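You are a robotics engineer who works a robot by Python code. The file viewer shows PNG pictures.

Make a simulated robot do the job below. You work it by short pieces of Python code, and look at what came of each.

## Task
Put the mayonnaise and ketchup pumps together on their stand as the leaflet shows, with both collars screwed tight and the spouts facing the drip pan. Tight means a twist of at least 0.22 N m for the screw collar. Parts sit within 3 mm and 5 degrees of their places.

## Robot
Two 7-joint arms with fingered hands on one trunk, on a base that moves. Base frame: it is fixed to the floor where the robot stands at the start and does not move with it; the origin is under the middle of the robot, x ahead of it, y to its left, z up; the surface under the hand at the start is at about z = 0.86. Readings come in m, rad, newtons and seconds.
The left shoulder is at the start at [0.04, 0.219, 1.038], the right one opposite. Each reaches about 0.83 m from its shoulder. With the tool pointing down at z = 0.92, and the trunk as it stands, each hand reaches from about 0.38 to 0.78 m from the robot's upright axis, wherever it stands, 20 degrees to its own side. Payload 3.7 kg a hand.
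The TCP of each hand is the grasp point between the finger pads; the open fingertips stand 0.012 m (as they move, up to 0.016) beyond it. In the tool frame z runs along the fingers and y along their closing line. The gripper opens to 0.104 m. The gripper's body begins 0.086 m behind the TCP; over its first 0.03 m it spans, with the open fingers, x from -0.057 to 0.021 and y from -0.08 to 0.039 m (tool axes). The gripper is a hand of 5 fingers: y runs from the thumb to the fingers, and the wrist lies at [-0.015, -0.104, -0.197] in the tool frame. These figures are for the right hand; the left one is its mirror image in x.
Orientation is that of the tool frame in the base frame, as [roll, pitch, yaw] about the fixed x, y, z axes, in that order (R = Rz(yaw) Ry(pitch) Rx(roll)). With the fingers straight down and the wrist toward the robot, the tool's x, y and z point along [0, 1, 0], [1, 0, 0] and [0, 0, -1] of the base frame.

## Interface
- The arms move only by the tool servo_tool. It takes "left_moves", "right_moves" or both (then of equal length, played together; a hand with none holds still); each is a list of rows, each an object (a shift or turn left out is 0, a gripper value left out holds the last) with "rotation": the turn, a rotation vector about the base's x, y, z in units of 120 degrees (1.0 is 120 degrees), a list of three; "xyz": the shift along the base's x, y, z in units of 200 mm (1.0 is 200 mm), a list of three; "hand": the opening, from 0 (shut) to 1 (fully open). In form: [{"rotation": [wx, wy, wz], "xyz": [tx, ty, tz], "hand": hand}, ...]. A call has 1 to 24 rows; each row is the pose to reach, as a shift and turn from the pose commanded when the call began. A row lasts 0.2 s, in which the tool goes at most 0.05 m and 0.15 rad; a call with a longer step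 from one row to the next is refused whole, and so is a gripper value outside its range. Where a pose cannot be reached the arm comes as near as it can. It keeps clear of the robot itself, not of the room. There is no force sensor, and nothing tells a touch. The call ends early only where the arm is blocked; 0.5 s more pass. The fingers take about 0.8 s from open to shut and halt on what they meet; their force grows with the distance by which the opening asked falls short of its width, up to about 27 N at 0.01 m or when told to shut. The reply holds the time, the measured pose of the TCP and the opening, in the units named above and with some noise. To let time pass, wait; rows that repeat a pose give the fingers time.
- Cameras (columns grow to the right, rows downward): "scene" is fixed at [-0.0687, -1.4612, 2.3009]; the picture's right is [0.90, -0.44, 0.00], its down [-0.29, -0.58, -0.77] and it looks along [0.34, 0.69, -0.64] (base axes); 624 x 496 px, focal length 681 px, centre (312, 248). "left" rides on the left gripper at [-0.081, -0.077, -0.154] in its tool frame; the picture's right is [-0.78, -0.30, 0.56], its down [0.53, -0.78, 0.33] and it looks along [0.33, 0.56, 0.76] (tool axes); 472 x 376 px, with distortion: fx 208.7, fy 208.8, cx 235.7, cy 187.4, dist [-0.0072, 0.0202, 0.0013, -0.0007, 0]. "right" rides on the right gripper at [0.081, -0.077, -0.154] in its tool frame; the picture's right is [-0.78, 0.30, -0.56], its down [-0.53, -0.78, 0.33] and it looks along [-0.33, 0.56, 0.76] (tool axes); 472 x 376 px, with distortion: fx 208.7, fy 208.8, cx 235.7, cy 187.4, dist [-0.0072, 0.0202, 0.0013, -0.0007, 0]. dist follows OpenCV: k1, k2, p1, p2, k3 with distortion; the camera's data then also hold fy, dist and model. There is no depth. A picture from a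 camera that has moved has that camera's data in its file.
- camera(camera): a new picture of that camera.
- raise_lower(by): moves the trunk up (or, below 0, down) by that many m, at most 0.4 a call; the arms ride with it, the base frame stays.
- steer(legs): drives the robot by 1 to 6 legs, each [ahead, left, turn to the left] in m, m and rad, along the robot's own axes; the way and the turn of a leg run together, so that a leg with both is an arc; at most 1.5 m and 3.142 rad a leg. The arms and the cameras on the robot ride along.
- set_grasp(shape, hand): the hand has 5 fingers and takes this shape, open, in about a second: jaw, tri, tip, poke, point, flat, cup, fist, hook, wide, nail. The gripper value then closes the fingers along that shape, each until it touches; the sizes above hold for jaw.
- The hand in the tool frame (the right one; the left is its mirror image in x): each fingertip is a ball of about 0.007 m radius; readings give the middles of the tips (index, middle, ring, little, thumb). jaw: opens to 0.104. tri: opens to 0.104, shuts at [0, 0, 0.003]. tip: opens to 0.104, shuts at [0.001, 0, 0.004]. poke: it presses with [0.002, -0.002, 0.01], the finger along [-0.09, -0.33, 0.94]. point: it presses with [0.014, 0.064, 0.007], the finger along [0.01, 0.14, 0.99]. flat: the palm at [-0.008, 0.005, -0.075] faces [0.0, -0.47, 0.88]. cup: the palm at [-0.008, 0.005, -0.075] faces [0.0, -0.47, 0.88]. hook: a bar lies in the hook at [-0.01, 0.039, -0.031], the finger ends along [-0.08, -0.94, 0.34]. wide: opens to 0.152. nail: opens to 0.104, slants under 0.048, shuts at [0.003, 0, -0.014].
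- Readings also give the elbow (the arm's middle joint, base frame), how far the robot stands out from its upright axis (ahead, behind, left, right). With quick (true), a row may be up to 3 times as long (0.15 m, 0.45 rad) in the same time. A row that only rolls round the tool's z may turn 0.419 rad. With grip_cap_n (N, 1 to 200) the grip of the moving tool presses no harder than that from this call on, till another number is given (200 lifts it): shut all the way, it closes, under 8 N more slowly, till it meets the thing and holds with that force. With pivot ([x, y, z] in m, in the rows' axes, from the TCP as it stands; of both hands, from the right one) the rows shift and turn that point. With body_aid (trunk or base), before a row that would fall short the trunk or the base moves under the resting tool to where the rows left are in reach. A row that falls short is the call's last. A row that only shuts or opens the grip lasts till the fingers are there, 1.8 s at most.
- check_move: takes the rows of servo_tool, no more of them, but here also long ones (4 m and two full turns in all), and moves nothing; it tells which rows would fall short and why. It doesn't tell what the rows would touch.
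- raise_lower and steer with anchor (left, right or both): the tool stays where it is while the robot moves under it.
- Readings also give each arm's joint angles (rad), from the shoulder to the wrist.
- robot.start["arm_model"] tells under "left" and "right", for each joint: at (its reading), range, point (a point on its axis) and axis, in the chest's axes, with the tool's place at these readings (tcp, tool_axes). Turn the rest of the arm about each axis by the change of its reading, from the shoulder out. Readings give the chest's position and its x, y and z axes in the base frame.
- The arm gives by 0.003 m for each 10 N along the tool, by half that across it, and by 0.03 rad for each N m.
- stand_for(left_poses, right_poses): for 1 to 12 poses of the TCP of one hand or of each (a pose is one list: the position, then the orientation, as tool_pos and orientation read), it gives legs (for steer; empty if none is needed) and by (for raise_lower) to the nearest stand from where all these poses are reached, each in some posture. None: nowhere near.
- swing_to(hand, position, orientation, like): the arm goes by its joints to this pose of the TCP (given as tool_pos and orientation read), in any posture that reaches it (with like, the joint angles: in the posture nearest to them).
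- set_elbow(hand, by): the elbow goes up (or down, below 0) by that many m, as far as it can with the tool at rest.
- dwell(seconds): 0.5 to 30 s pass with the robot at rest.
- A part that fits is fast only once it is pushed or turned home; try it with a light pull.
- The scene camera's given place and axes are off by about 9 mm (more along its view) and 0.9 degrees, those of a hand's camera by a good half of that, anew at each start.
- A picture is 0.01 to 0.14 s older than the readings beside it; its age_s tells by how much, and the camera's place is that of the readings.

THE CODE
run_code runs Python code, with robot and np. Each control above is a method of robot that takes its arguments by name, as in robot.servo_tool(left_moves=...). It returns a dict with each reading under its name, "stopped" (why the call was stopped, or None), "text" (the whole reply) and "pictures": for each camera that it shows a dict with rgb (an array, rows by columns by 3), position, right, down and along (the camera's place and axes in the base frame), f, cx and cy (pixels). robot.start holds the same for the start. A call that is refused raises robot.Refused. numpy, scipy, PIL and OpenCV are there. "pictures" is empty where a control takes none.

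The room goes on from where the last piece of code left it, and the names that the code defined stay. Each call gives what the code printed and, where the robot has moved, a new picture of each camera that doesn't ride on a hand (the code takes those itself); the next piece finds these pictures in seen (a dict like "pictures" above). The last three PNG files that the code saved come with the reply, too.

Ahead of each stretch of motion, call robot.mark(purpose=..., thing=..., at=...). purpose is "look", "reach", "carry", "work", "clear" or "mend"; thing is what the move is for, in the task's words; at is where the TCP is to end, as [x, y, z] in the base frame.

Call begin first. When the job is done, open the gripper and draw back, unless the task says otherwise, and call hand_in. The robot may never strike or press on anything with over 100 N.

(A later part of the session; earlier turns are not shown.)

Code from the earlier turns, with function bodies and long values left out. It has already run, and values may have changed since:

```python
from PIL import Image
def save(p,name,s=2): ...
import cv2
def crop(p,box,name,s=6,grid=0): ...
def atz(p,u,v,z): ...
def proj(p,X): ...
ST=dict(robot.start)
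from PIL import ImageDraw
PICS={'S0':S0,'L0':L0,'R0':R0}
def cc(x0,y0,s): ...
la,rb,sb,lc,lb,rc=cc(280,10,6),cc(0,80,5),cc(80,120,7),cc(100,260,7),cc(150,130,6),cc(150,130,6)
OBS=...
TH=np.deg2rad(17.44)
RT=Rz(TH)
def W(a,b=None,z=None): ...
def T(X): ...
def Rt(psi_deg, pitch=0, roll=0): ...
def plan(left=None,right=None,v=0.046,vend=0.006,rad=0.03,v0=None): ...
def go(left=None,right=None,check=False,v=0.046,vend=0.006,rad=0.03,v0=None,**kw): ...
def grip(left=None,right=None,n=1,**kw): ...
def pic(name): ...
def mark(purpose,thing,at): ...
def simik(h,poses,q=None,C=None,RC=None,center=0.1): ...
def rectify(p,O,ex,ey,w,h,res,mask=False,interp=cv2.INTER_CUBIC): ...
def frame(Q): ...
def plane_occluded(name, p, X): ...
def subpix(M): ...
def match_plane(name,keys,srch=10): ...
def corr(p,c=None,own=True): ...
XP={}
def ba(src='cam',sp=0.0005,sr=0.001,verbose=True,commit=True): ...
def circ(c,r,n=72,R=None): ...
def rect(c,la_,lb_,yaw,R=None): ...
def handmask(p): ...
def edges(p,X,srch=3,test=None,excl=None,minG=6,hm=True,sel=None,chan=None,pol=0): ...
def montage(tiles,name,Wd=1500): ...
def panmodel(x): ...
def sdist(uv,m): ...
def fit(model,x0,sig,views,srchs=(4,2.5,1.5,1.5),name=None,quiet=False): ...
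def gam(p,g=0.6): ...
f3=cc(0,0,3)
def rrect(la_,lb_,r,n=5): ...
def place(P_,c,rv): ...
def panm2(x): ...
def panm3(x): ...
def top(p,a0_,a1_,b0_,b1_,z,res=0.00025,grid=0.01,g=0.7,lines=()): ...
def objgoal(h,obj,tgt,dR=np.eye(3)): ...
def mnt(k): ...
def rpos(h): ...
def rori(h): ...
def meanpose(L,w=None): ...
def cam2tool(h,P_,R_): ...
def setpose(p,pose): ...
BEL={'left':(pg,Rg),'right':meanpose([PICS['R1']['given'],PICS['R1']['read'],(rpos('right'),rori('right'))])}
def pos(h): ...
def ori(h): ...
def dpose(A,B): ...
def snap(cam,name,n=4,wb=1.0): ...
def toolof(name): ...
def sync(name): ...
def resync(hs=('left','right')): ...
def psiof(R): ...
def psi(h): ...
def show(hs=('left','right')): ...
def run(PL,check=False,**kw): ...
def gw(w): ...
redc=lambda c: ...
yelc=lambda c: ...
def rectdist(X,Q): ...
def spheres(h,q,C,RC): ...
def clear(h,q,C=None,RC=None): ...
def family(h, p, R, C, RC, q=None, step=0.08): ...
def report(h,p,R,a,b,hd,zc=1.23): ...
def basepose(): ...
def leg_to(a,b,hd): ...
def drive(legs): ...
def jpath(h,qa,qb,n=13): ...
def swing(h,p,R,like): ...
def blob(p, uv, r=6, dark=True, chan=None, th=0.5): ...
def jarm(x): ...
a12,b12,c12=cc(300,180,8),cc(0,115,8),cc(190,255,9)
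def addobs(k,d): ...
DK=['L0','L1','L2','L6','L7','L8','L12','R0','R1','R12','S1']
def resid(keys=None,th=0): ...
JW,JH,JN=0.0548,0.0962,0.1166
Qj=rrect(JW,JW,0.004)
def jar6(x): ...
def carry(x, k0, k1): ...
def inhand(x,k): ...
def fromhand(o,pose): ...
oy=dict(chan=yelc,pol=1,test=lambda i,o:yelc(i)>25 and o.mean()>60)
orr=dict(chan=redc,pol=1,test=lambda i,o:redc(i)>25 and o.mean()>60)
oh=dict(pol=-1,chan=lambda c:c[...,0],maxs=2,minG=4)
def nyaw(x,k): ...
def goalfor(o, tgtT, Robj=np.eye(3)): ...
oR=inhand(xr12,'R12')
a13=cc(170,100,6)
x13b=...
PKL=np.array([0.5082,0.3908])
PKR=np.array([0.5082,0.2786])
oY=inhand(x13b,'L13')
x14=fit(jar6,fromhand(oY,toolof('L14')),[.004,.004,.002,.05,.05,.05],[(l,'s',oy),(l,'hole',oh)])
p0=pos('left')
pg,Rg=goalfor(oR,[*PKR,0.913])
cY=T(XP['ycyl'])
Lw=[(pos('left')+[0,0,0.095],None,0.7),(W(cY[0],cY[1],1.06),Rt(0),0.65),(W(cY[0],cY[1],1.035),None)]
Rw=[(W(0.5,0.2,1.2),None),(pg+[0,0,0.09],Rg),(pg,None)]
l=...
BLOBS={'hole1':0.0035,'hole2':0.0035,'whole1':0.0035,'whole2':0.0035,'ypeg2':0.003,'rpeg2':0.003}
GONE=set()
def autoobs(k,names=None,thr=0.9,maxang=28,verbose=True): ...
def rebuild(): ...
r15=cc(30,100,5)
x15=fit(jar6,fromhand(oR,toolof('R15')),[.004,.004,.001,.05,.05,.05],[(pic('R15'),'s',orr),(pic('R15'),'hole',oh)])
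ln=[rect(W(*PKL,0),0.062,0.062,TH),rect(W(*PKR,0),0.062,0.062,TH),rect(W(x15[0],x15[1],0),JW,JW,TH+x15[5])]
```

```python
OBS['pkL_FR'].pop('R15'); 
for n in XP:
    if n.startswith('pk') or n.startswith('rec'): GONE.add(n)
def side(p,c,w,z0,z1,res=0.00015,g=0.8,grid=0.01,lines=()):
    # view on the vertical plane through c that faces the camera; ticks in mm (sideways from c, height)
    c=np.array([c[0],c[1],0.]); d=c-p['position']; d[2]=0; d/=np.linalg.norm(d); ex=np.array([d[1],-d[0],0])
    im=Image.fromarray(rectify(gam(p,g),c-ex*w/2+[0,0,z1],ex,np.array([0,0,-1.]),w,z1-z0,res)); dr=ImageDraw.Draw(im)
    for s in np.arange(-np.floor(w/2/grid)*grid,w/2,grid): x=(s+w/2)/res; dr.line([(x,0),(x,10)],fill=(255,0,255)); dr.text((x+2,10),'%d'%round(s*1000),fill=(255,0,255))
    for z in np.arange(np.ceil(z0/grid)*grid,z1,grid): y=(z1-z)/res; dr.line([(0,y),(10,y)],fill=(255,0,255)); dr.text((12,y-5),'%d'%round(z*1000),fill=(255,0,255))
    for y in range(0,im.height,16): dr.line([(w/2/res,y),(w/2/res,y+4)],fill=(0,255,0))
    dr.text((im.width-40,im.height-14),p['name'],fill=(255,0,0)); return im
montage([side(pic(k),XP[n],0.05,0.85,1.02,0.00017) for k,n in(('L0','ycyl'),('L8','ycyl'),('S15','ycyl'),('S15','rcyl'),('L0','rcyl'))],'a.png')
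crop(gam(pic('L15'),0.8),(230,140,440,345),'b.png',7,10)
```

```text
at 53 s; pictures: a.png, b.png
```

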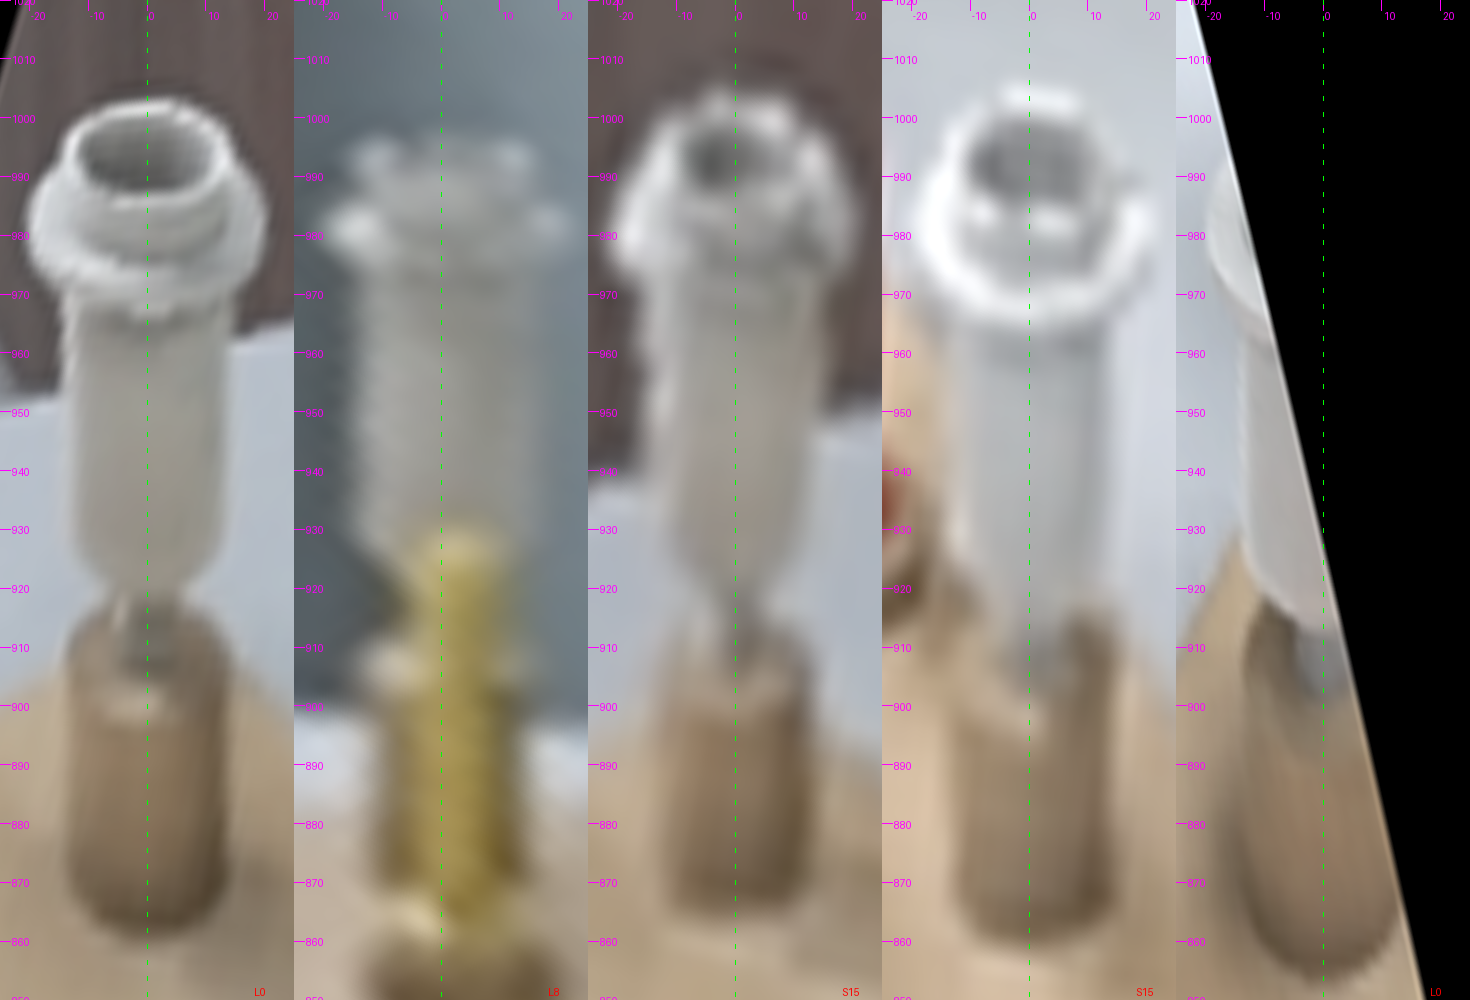

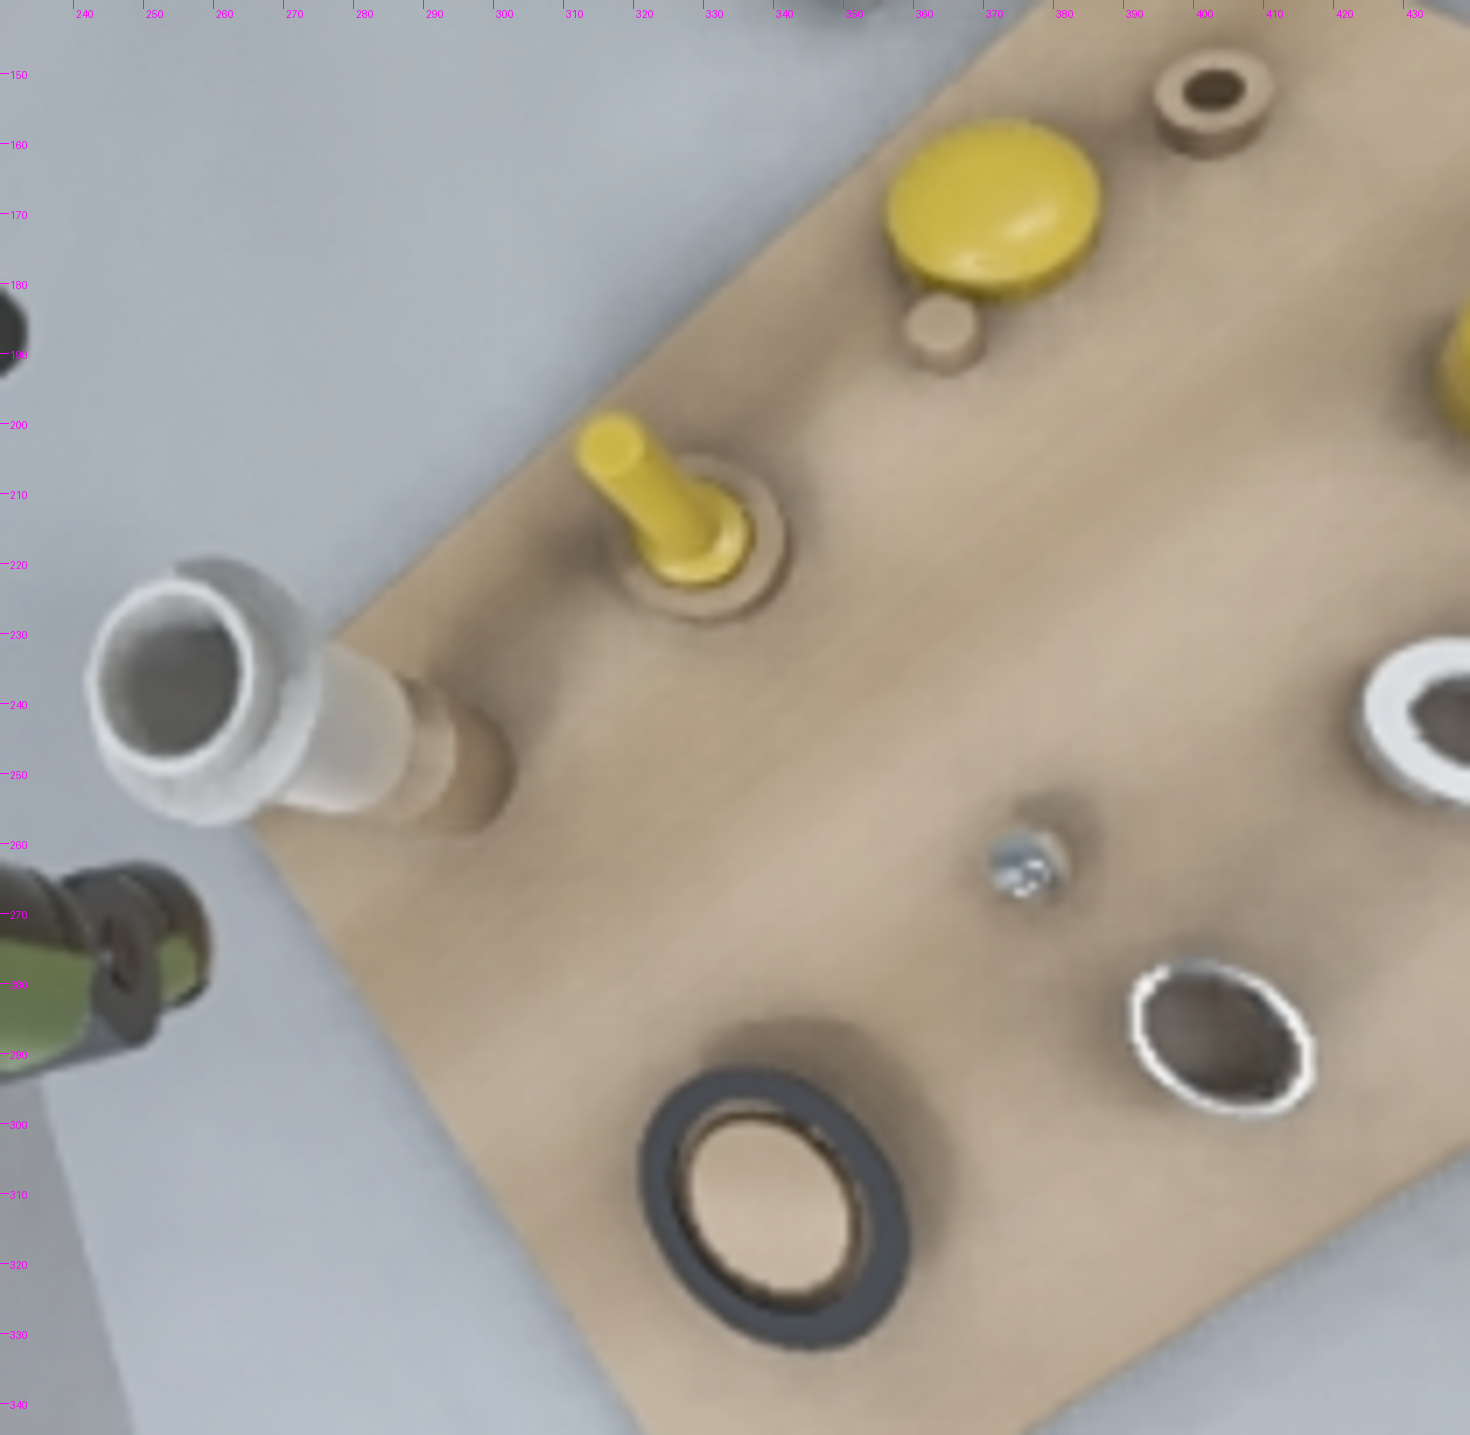

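```python
lum=lambda c:c.mean(-1)
def cylm(x):
    a,b,z,ri,ro,rf,df,a2,b2=x; o={}
    for s,(u,v) in(('y',(a,b)),('r',(a2,b2))):
        o[s+'hole']=circ(W(u,v,z),ri); o[s+'fl']=np.r_[circ(W(u,v,z-df),rf),circ(W(u,v,z-df-0.003),rf),circ(W(u,v,z),ro)]; o[s+'rim']=circ(W(u,v,z),ro)
    return o
ohc=dict(pol=-1,chan=lum,maxs=2)
V=[(pic(k),'yhole',ohc) for k in('L0','L12','L15')]+[(pic(k),'rhole',ohc) for k in('R0','R12')]+[(pic(k),'yfl',dict(maxs=1.5,minG=4)) for k in('L0','L12','L15')]+[(pic(k),'rfl',dict(maxs=1.5,minG=4)) for k in('R0','R12')]
xc=fit(cylm,[0.4851,0.7155,0.994,0.011,0.0138,0.0197,0.012,0.4257,-0.0295],[.003,.003,.003,.002,.001,.002,.003,.003,.003],V,name='a.png')
def mouth(x): return {'hole':circ(W(x[:3]),x[3]),'rim':circ(W(x[:3]),x[4])}
```

```text
fit [ 0.4852  0.7164  0.9934  0.0119  0.0142  0.0196  0.0096  0.4257 -0.0304] 
 +- [0.0001 0.0002 0.0003 0.0001 0.0003 0.0001 0.0003 0.0001 0.0001]
   [('L0', 'yhole', 38, 0.33), ('L12', 'yhole', 34, 0.21), ('L15', 'yhole', 68, 0.14), ('R0', 'rhole', 62, 0.07), ('R12', 'rhole', 39, 0.24), ('L0', 'yfl', 67, 0.34), ('L12', 'yfl', 55, 0.55), ('L15', 'yfl', 97, 0.21), ('R0', 'rfl', 89, 0.28), ('R12', 'rfl', 59, 0.35)]
at 53 s; pictures: a.png
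```

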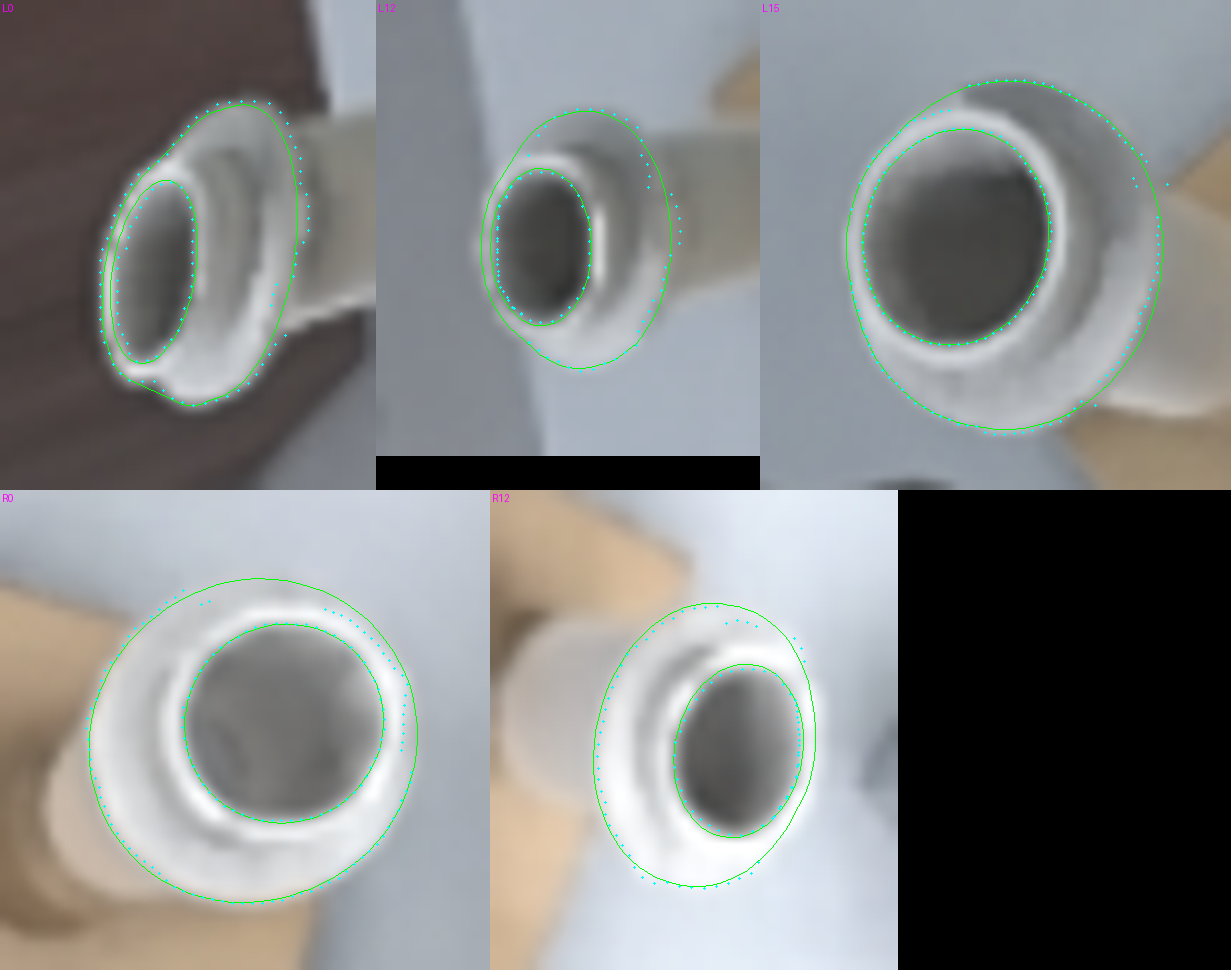

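```python
sync('R15'); sync('L15')
o15=inhand(x15,'R15'); oR=meanpose([oR,o15],[2,1]); pg,Rg=goalfor(oR,[*PKR,0.8735]); print(T(pg))
SG={'left':-1,'right':1}
def graspat(h,c,R,ox=0.0025,oy_=0.0): return np.array(c)+SG[h]*ox*R[:,0]-oy_*R[:,1]
RL=Rt(0); gL=graspat('left',W(xc[0],xc[1],0.9935),RL)
mark('carry','ketchup jar (left hand: reaches the pump cylinder)',pg)
go(right=[(pg+[0,0,0.036],Rg),(pg,None)],left=[(gL+[0,0,0.025],RL,gw(0.048)),(gL,None)],v=0.012,vend=0.003,rad=0.002,v0=0.004); show()
l=snap('left','L16'); rr=snap('right','R16',wb=0.3); print(ST['left_fingertips'])
def cyl6(x):
    f=lambda P_:place(P_,W(x[:3]),[x[3],x[4],0])
    return {'hole':f(circ([0,0,0],0.0119)),'fl':f(np.r_[circ([0,0,-0.0098],0.0198),circ([0,0,-0.0128],0.0198),circ([0,0,0],0.0141)]),'body':f(np.r_[circ([0,0,-0.02],0.014),circ([0,0,-0.067],0.014)])}
x16=fit(cyl6,[xc[0],xc[1],xc[2],0,0],[.003,.003,.001,.01,.01],[(l,'hole',ohc),(l,'fl',dict(maxs=1.5,minG=4))]); print(inhand(np.r_[x16,0],'L16')[0])
montage([Image.fromarray(PICS[k]['rgb']).crop(b).resize((740,700),Image.BICUBIC) for k,b in(('L16',(170,160,318,300)),('R16',(130,160,278,300)))],'a.png')
```

```text
[0.5088 0.2868 0.957 ]
left T [0.4852 0.7159 0.9936] psi -0.01 tilt [-0.21 -0.11] read-cmd [-0.1  2.   0.1] [-2.  4. -0.] w 0.0467 elb [0.134 0.882 1.26 ] q [ 1.91  1.21 -2.1   1.88  1.13 -0.86  0.87]
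right T [0.5077 0.2877 0.9585] psi 1.31 tilt [0.09 0.  ] read-cmd [-1.2  0.9  1.5] [-0.  2. -2.] w 0.047 elb [0.29  0.004 1.212] q [ 1.53  0.56 -1.75  1.8  -2.3   1.22 -1.73]
t 54.6 base [-0.027   0.3709] hd 0.0 chest z 1.226
L16 cam-cmd [0.2 0.2 1.3] [-2.  3.  2.] read-cmd [-0.1  2.   0.1] [-2.  4. -0.]
R16 cam-cmd [-0.3  1.1  3.1] [ 1.  1. -3.] read-cmd [-1.2  0.9  1.5] [-0.  2. -2.]
[[-0.0062, 0.031, 0.004], [0.01, 0.0306, 0.0042], [0.0273, 0.0321, 0.0004], [0.0435, 0.0343, -0.0115], [-0.0002, -0.0303, 0.0025]]
fit [ 0.4853  0.7153  0.9942  0.0032 -0.0023] 
 +- [0.0003 0.0003 0.0006 0.008  0.0078]
   [('L16', 'hole', 75, 0.1), ('L16', 'fl', 63, 0.15)]
[ 0.0007  0.     -0.0002]
at 55 s; pictures: scene, a.png
```

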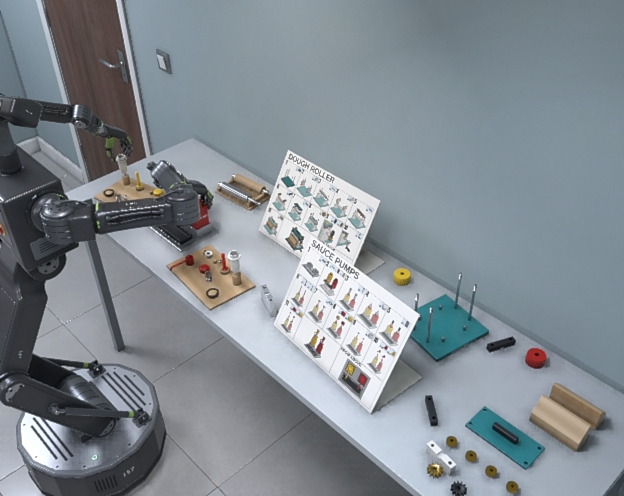

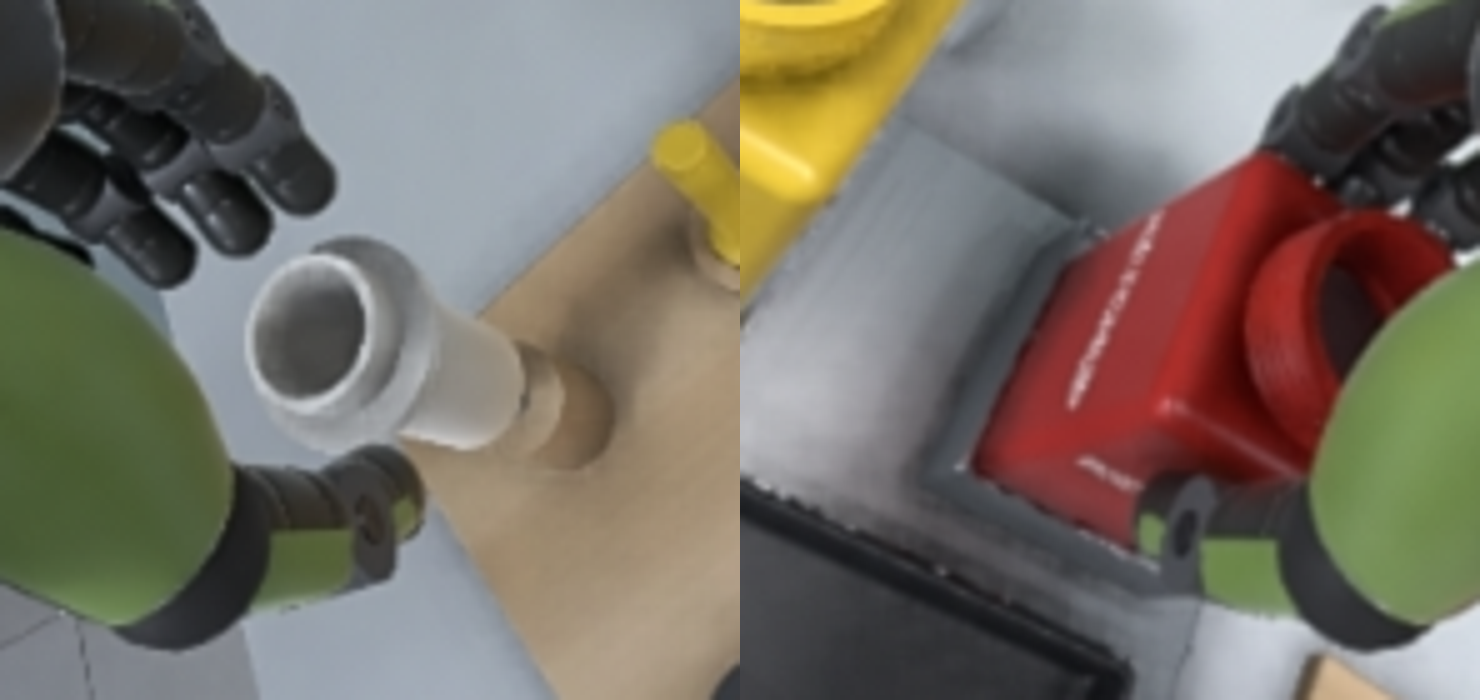

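```python
mark('reach','pump cylinder (right hand: lets the ketchup jar go)',pos('left'))
p0=pos('right'); R0_=ori('right'); pl,Rl=BEL['left']
run({'right':[(p0+[0,0,0.002],R0_,gw(0.056)),(p0+[0,0,0.003],R0_,gw(0.074))],'left':[(pl-0.001*Rl[:,0],Rl,gw(0.042)),(pl-0.001*Rl[:,0],Rl,0.0)]},grip_cap_n=8); show(); print(ST['left_fingertips'])
l=snap('left','L17')
x17=fit(cyl6,x16,[.003,.003,.001,.05,.05],[(l,'hole',ohc),(l,'fl',dict(maxs=1.5,minG=4)),(l,'body',dict(maxs=1.5,minG=4,sel=lambda c,n:c[0]>250))],name='a.png'); print(inhand(np.r_[x17,0],'L17')[0])
crop(l,(170,160,318,300),'b.png',5)
```

```text
left T [0.4858 0.7146 0.9935] psi -0.01 tilt [-0.09 -0.23] read-cmd [0.6 1.8 0. ] [-4.  2. -0.] w 0.0303 elb [0.136 0.882 1.261] q [ 1.91  1.21 -2.1   1.88  1.13 -0.86  0.87]
right T [0.5071 0.2864 0.962 ] psi 1.31 tilt [0.09 0.  ] read-cmd [-1.7 -0.4  2. ] [-0.  2. -2.] w 0.0757 elb [0.292 0.001 1.216] q [ 1.54  0.56 -1.74  1.81 -2.3   1.22 -1.73]
t 55.5 base [-0.027   0.3709] hd 0.0 chest z 1.226
[[-0.0066, 0.0217, 0.0047], [0.0103, 0.0221, 0.0041], [0.027, 0.0216, 0.0], [0.0432, 0.0226, -0.0111], [0.0002, -0.0233, 0.0032]]
L17 cam-cmd [0.1 0.3 2.4] [-3.  0.  0.] read-cmd [0.6 1.8 0. ] [-4.  2. -0.]
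fit [ 0.485   0.7152  0.9939  0.0275 -0.0252] 
 +- [0.0003 0.0003 0.0007 0.0038 0.0036]
   [('L17', 'hole', 56, 0.14), ('L17', 'fl', 33, 0.21), ('L17', 'body', 58, 0.21)]
[ 0.0017 -0.0004  0.0004]
at 56 s; pictures: scene, a.png, b.png
```

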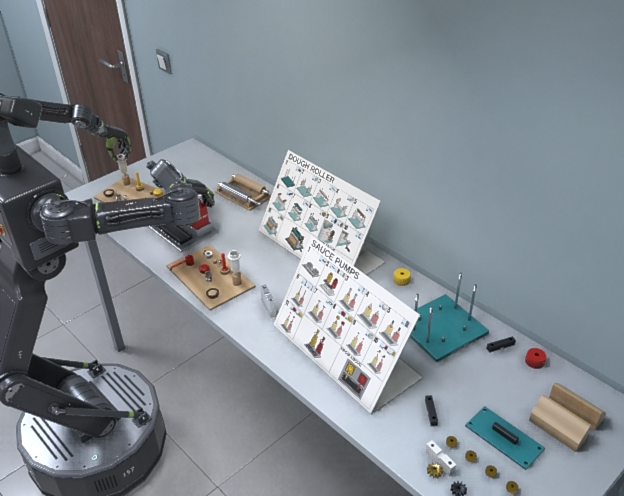

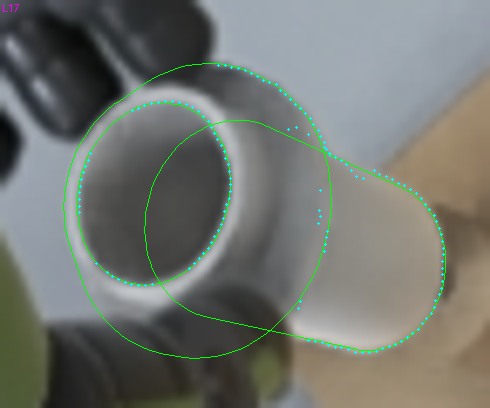

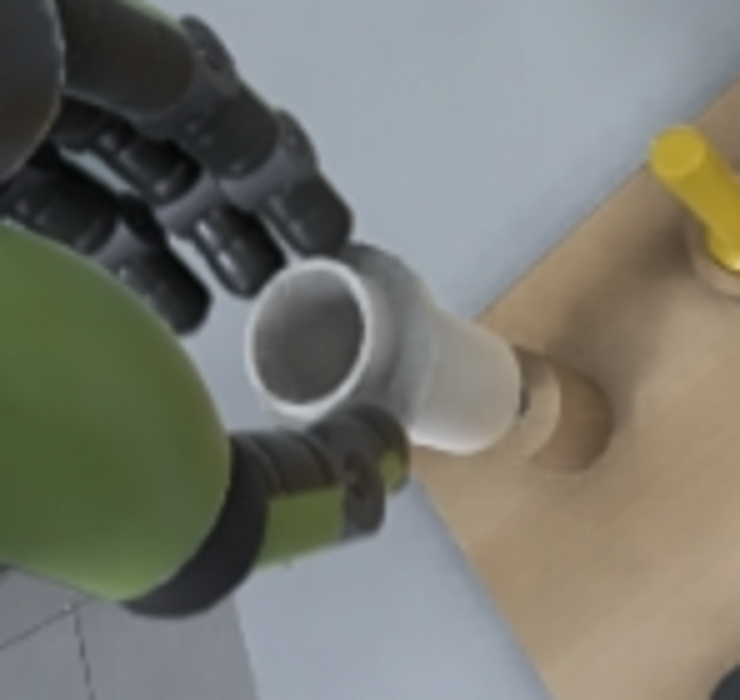

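```python
def cylL(x): return {'body':np.r_[circ(W(x16[0],x16[1],x16[2]-0.02),x[1]),circ(W(x16[0],x16[1],x16[2]-x[0]),x[1])]}
ob_=dict(maxs=1.5,minG=4,sel=lambda c,n:c[0]>252)
xl=fit(cylL,[0.063,0.0138],[.005,.001],[(pic('L16'),'body',ob_)])
def cyl6(x):
    f=lambda P_:place(P_,W(x[:3]),[x[3],x[4],0])
    return {'hole':f(circ([0,0,0],0.0119)),'fl':f(np.r_[circ([0,0,-0.0098],0.0198),circ([0,0,-0.0128],0.0198),circ([0,0,0],0.0141)]),'body':f(np.r_[circ([0,0,-0.02],xl[1]),circ([0,0,-xl[0]],xl[1])])}
grip(left=0); show(['left']); print(ST['left_fingertips'])
l=snap('left','L17')
x17=fit(cyl6,x16,[.003,.003,.001,.05,.05],[(l,'hole',ohc),(l,'fl',dict(maxs=1.5,minG=4)),(l,'body',ob_)]); print(inhand(np.r_[x17,0],'L17')[0])
crop(l,(170,160,318,300),'b.png',5)
```

```text
fit [0.0619 0.014 ] 
 +- [0.0006 0.0002]
   [('L16', 'body', 60, 0.14)]
left T [0.4854 0.7149 0.9933] psi -0.01 tilt [-0.09 -0.23] read-cmd [ 0.2  2.  -0.2] [-4.  2. -0.] w 0.0209 elb [0.135 0.882 1.26 ] q [ 1.91  1.21 -2.1   1.89  1.13 -0.86  0.87]
t 56.5 base [-0.027   0.3709] hd 0.0 chest z 1.226
[[-0.0062, 0.017, 0.0041], [0.011, 0.018, 0.0041], [0.0263, 0.0116, 0.0001], [0.0434, 0.0147, -0.0116], [-0.0007, -0.0192, 0.0023]]
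L17 cam-cmd [-0.4  0.4  0.5] [-3.  2.  0.] read-cmd [ 0.2  2.  -0.2] [-4.  2. -0.]
fit [ 0.484   0.7153  0.9939  0.0011 -0.0064] 
 +- [0.0005 0.0003 0.0007 0.0037 0.0056]
   [('L17', 'hole', 25, 0.04), ('L17', 'fl', 26, 0.18), ('L17', 'body', 59, 0.12)]
[ 0.0016 -0.0012 -0.0003]
at 56 s; pictures: scene, b.png
```

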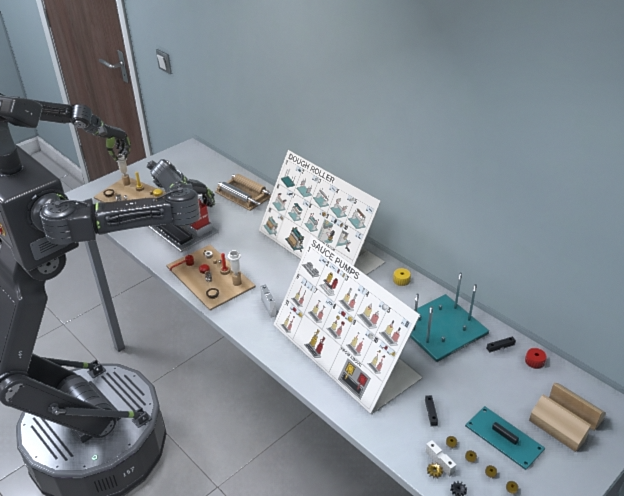

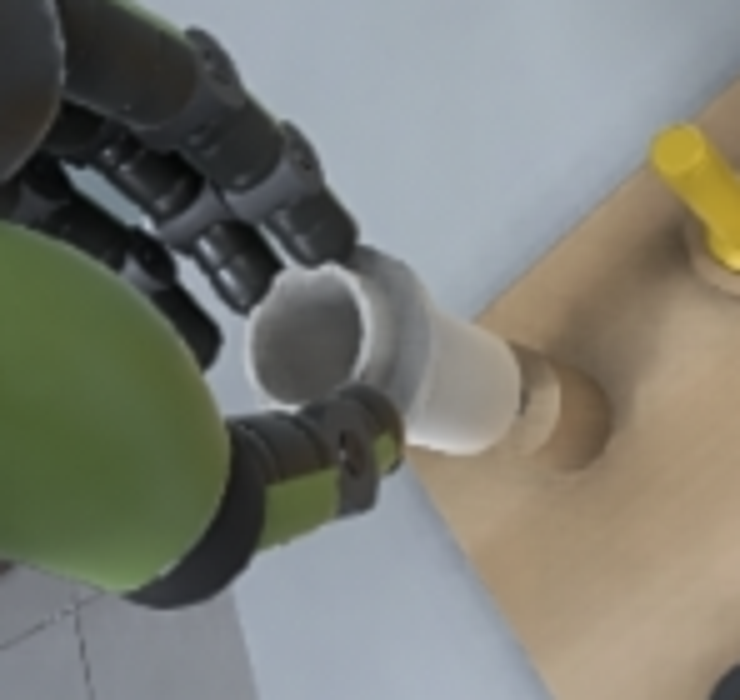

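```python
oh2=dict(pol=-1,chan=lambda c:c[...,0],maxs=2.5,minG=4)
def jarfit(x0,ks,col,name=None,sig=(.003,.003,.001,.005,.005,.03)):
    o=dict(chan=col,pol=1,test=lambda i,o:col(i)>30)
    V=[]
    for k in ks:
        p=pic(k); ytop=proj(p,W(x0[0],x0[1],0.91)); V+=[(p,'top',o),(p,'hole',oh2)]
    def m(x):
        d=jar6(x); d['top']=place(np.r_[Qj+[0,0,JH-0.001],Qj+[0,0,0.034],circ([0,0,JN],0.0195)],W(x[:3]),x[3:6]); return d
    return fit(m,x0,sig,V,srchs=(3,2,1.5),name=name)
JY=jarfit([*PKL,0.8735,0,0,0],['R15'],yelc,'a.png')
sync('L17'); oC=inhand(np.r_[x17,0],'L17')
RR=Rt(0); gR=graspat('right',W(xc[7],xc[8],0.9935),RR,0.002)
pg,Rg=goalfor((oC[0],RT.T@np.eye(3)*0+ori('left').T@RT),[JY[0],JY[1],1.135])
Lw=[(pos('left')+[0,0,0.125],None),(pg,Rg)]
Rw=[(pos('right')+[0,0,0.095],None,0.7),(gR+[0,0,0.065],RR,gw(0.05)),(gR+[0,0,0.035],None)]
PL=plan(left=Lw,right=Rw,v=0.04,v0=0.006)
for a,b in zip(PL['left'],PL['right']): print(T(a[0]),T(b[0]))
if run(PL,check=True)['ok']:
    mark('carry','pump cylinder',pg-[0,0,0.132]); run(PL); show(); print(ST['left_fingertips'])
    l=snap('left','L18'); rr=snap('right','R18'); save(l,'b.png',3); save(rr,'c.png',3)
```

```text
fit [ 0.5082  0.3896  0.877  -0.0008  0.0028 -0.0002] 
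 +- [0.0002 0.0002 0.0002 0.0021 0.0018 0.0032]
   [('R15', 'top', 283, 0.21), ('R15', 'hole', 130, 0.1)]
[0.4851 0.7137 1.0067] [0.5088 0.2868 0.9726]
[0.4851 0.7137 1.0343] [0.5088 0.2868 0.9993]
[0.4851 0.7137 1.0722] [0.5085 0.2854 1.0361]
[0.4856 0.7079 1.1092] [0.5012 0.2578 1.0553]
[0.4882 0.673  1.1206] [0.4916 0.2216 1.0557]
[0.491  0.635  1.1225] [0.4821 0.1854 1.0561]
[0.4938 0.5969 1.1244] [0.4725 0.1492 1.0565]
[0.4967 0.5589 1.1262] [0.463  0.113  1.0569]
[0.4995 0.5208 1.1281] [0.4534 0.0769 1.0573]
[0.5023 0.4828 1.13  ] [0.4439 0.0407 1.0577]
[0.505  0.4461 1.1318] [0.4348 0.0062 1.0581]
[0.5072 0.4177 1.1332] [ 0.4281 -0.0193  1.0526]
[0.5086 0.3984 1.1342] [ 0.4257 -0.0284  1.0385]
[0.5094 0.3881 1.1347] [ 0.4257 -0.0284  1.0285]
14 rows: in reach
left T [0.5108 0.3897 1.1379] psi 0.10 tilt [-0.03 -0.06] read-cmd [1.4 1.7 3.2] [ 1. -1.  2.] w 0.0194 elb [0.285 0.677 1.37 ] q [ 2.06  0.32 -1.86  1.64  1.39 -1.25  1.37]
right T [ 0.4244 -0.0301  1.0286] psi -0.07 tilt [-0.09 -0.17] read-cmd [-1.3 -1.7  0.1] [-3.  2. -1.] w 0.05 elb [ 0.047 -0.161  1.231] q [ 1.7   1.52 -1.7   2.01 -1.91  1.01 -2.55]
t 60.5 base [-0.027   0.3709] hd 0.0 chest z 1.2277
[[-0.0074, 0.0167, 0.0041], [0.0104, 0.0168, 0.0047], [0.0263, 0.0116, 0.0001], [0.0415, 0.0139, -0.0124], [-0.0005, -0.0192, 0.0026]]
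L18 cam-cmd [1.3 0.7 4.5] [0. 1. 0.] read-cmd [1.4 1.7 3.2] [ 1. -1.  2.]
R18 cam-cmd [-1.5 -1.3  1.3] [-4.  2. -1.] read-cmd [-1.3 -1.7  0.1] [-3.  2. -1.]
at 60 s; pictures: scene, a.png, b.png, c.png
```

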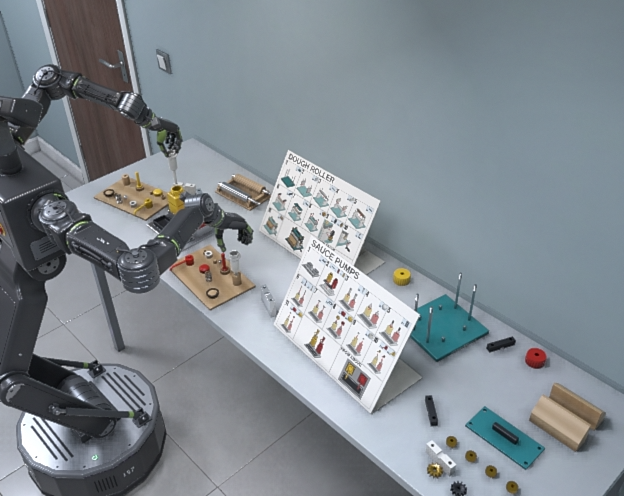

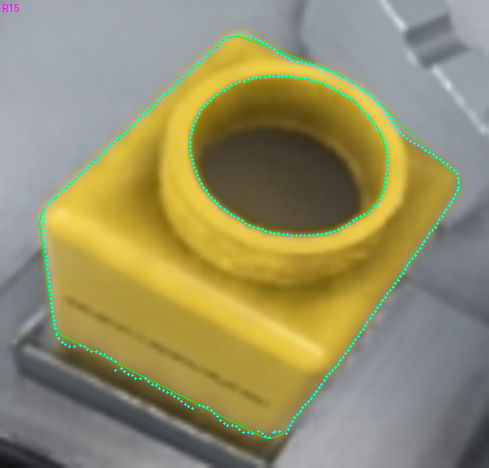

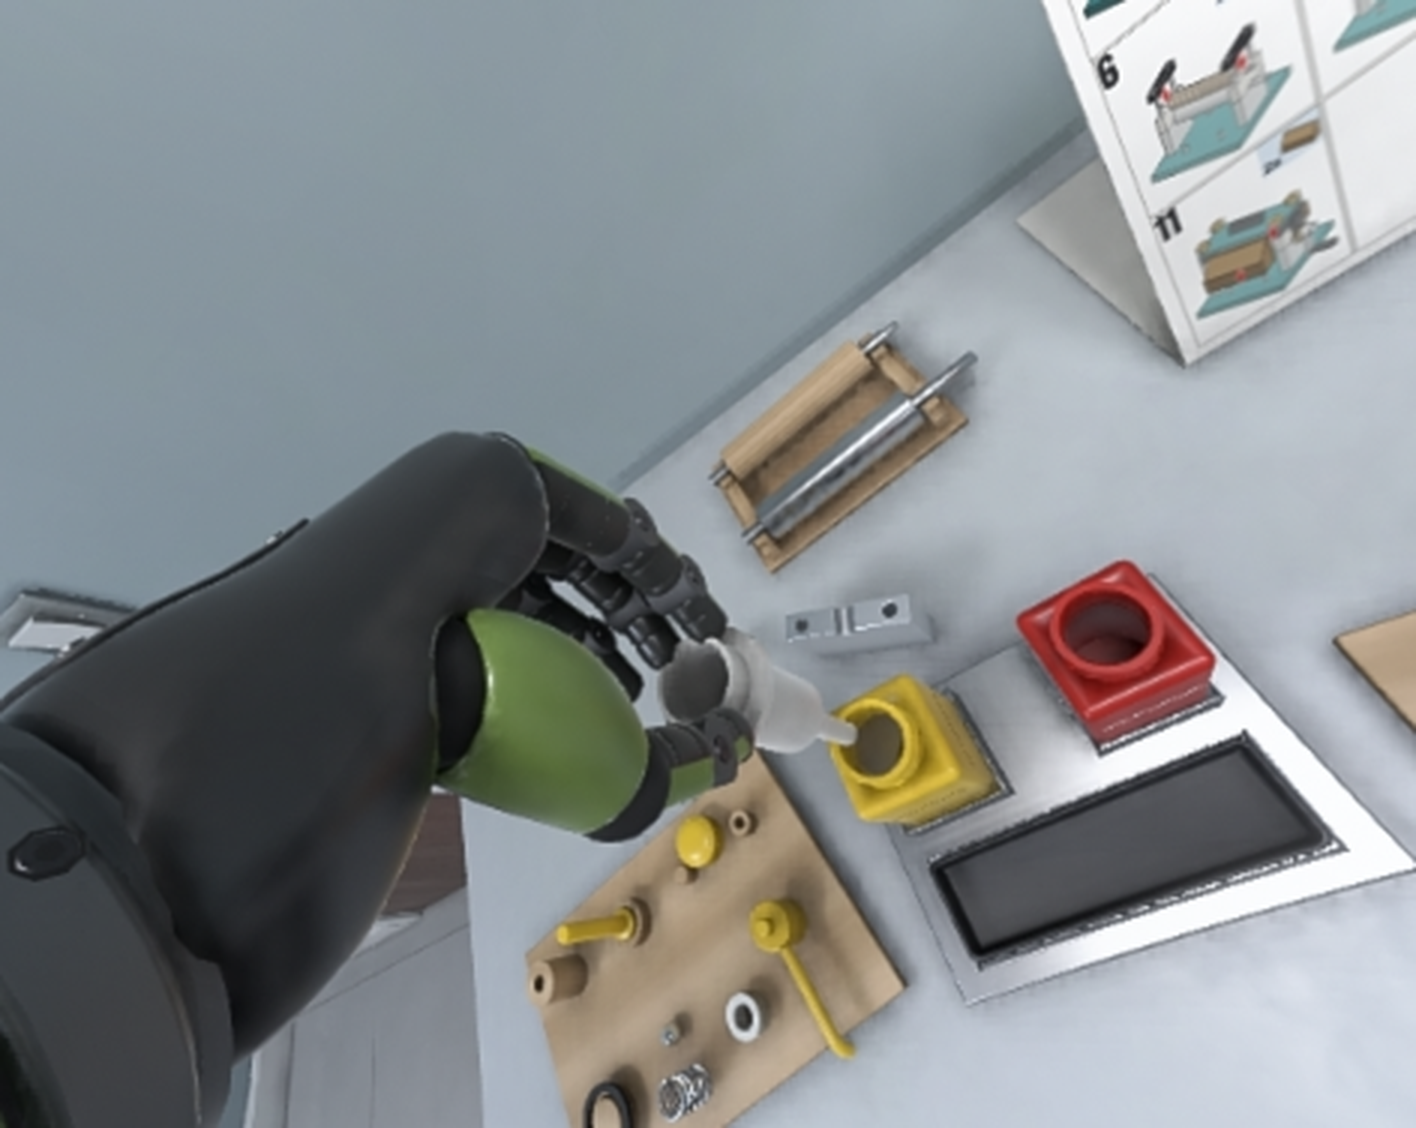

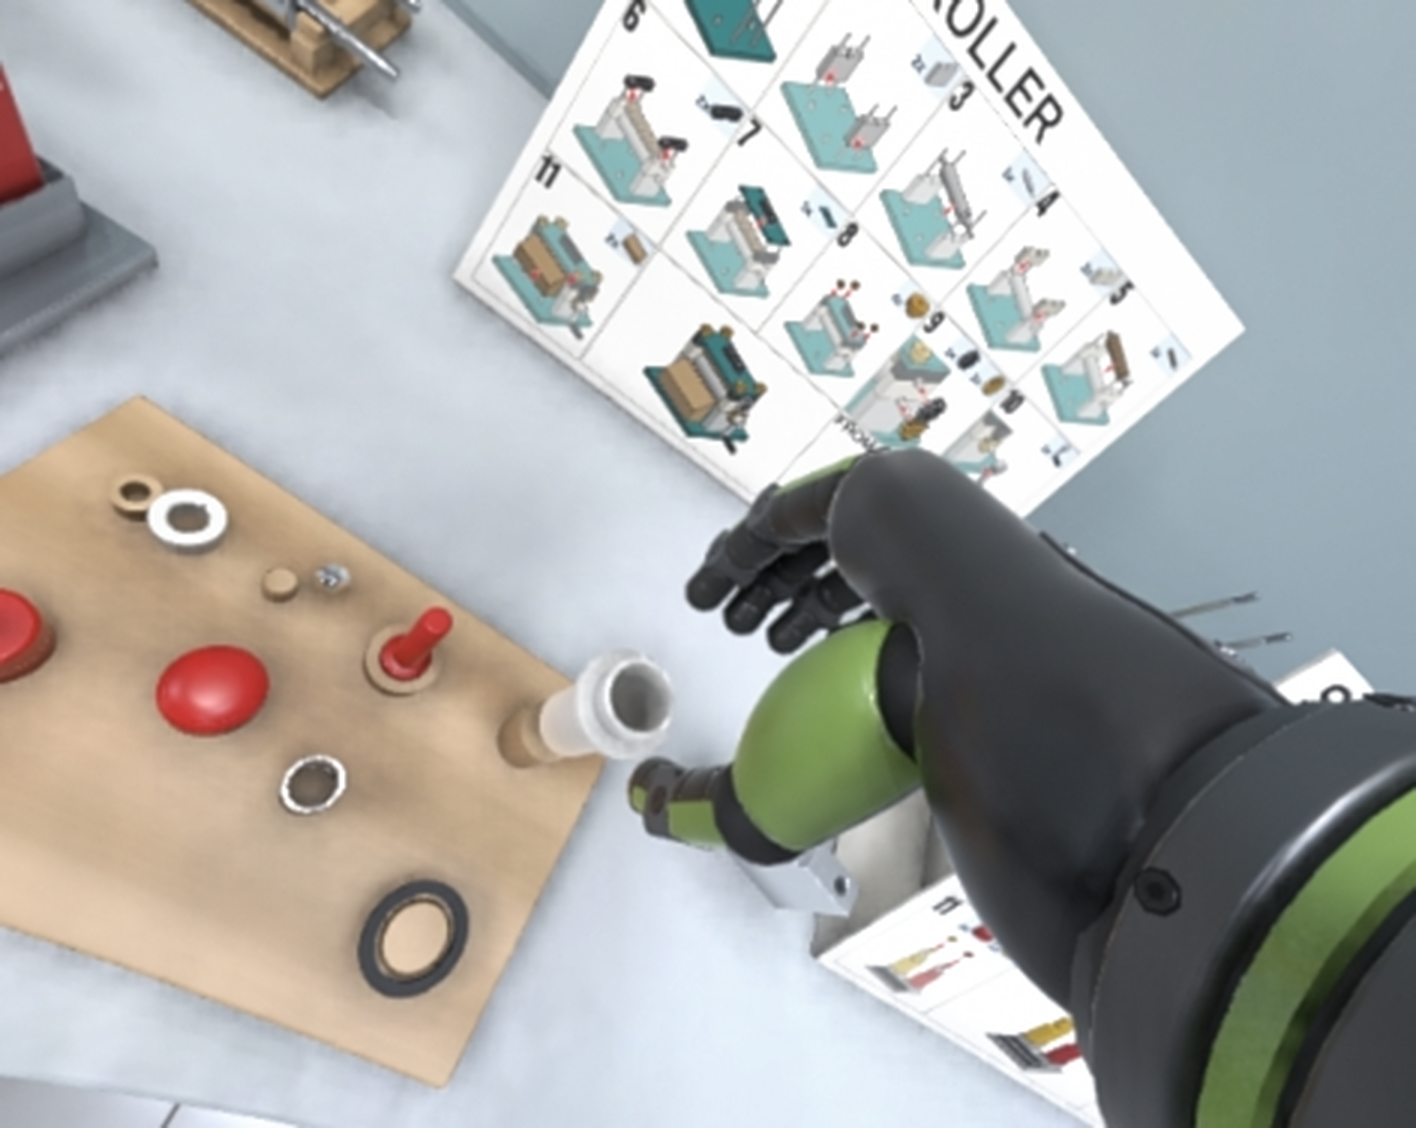

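```python
GONE|={'ycyl'}
DK+=['L18','R18']; match_plane('dough',DK)
autoobs('L18'); autoobs('R18'); rebuild()
l=pic('L18'); rr=pic('R18')
def mouths(x): return {'y':circ(W(x[0],x[1],x[2]),x[3]),'r':circ(W(x[4],x[5],x[6]),x[3])}
xm=fit(mouths,[0.508,0.39,0.992,0.016,0.508,0.279,0.992],[.003,.003,.003,.001,.003,.003,.003],[(pic('R15'),'y',oh2),(pic('R16'),'y',dict(oh2,w=0.3)),(l,'y',oh2),(l,'r',oh2)],name='a.png')
def cyl6(x):
    f=lambda P_:place(P_,W(x[:3]),[x[3],x[4],0])
    return {'hole':f(circ([0,0,0],0.0119)),'fl':f(np.r_[circ([0,0,-0.0098],0.0198),circ([0,0,-0.0128],0.0198),circ([0,0,0],0.0141)]),'body':f(np.r_[circ([0,0,-0.02],xl[1]),circ([0,0,-xl[0]],xl[1])]),'tube':f(np.r_[circ([0,0,-0.09],0.005),circ([0,0,-0.125],0.005)])}
x18=fit(cyl6,fromhand(oC,toolof('L18'))[:5],[.002,.002,.0007,.05,.05],[(l,'hole',ohc),(l,'fl',dict(maxs=1.5,minG=4)),(l,'body',dict(ob_,maxs=3)),(l,'tube',dict(maxs=3,sel=lambda c,n:c[0]>274))],name='b.png'); print(inhand(np.r_[x18,0],'L18')[0],oC[0])
xr18=fit(cyl6,[xc[7],xc[8],xc[2],0,0],[.002,.002,.0007,.02,.02],[(rr,'hole',ohc),(rr,'fl',dict(maxs=1.5,minG=4))])
```

```text
dough Counter({'R0': 89, 'R18': 88, 'S1': 81, 'L7': 64, 'L0': 43, 'L1': 30, 'R12': 18, 'L2': 16, 'L8': 15, 'L12': 12, 'L18': 12, 'L6': 3})
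L18 [('g1', [1.5, -1.6]), ('dBL', [-0.7, 0.4]), ('yring', [0.4, 0.0]), ('rboardBL', [0.1, -0.3]), ('hole1', [0.1, 0.3]), ('hole2', [0.2, 0.1]), ('yboardFR', [0.6, -0.3]), ('cradleFL', [0.8, -0.1])]
R18 [('rpeg', [-0.7, -0.4]), ('rpiston', [-1.2, -0.5]), ('rknob', [-1.6, -1.0]), ('g1', [-0.7, -0.1]), ('g2', [-0.3, 2.6]), ('dBL', [-0.7, -0.6]), ('rpeg2', [-0.2, -0.5]), ('dTR', [-1.3, -1.1]), ('rcyl', [-2.2, -0.6]), ('rgasket', [-0.1, -1.6])]
cam obs rms 0.53 pose chi2 26.5 n 114 cost 324.3
scene [ 0.0232 -0.0103  0.0126  0.0029  0.0009  0.0018] +- [0.0012 0.0011 0.001  0.0023 0.0024 0.0021]
left [ 0.0004  0.004  -0.      0.0028  0.0012  0.0017] +- [0.0013 0.0011 0.0009 0.0008 0.0006 0.0009]
right [ 0.0023  0.0033  0.0086  0.0039 -0.001  -0.0066] +- [0.0014 0.0013 0.001  0.0008 0.0008 0.0009]
fit [0.508  0.3896 0.9944 0.016  0.5062 0.2795 0.9953] 
 +- [0.0003 0.0001 0.0005 0.0001 0.0004 0.0002 0.0016]
   [('R15', 'y', 131, 0.11), ('R16', 'y', 155, 0.59), ('L18', 'y', 63, 0.12), ('L18', 'r', 88, 0.13)]
fit [0.5092 0.3901 1.1384 0.0046 0.0011] 
 +- [0.0003 0.0003 0.0006 0.0035 0.0042]
   [('L18', 'hole', 24, 0.13), ('L18', 'fl', 34, 0.23), ('L18', 'body', 51, 0.1), ('L18', 'tube', 27, 0.16)]
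[ 0.0012 -0.0011 -0.0003] [ 0.0016 -0.0012 -0.0003]
fit [ 0.4256 -0.0303  0.9933  0.0045  0.0048] 
 +- [0.0002 0.0002 0.0006 0.0126 0.0121]
   [('R18', 'hole', 66, 0.09), ('R18', 'fl', 76, 0.41)]
at 60 s; pictures: a.png, b.png
```

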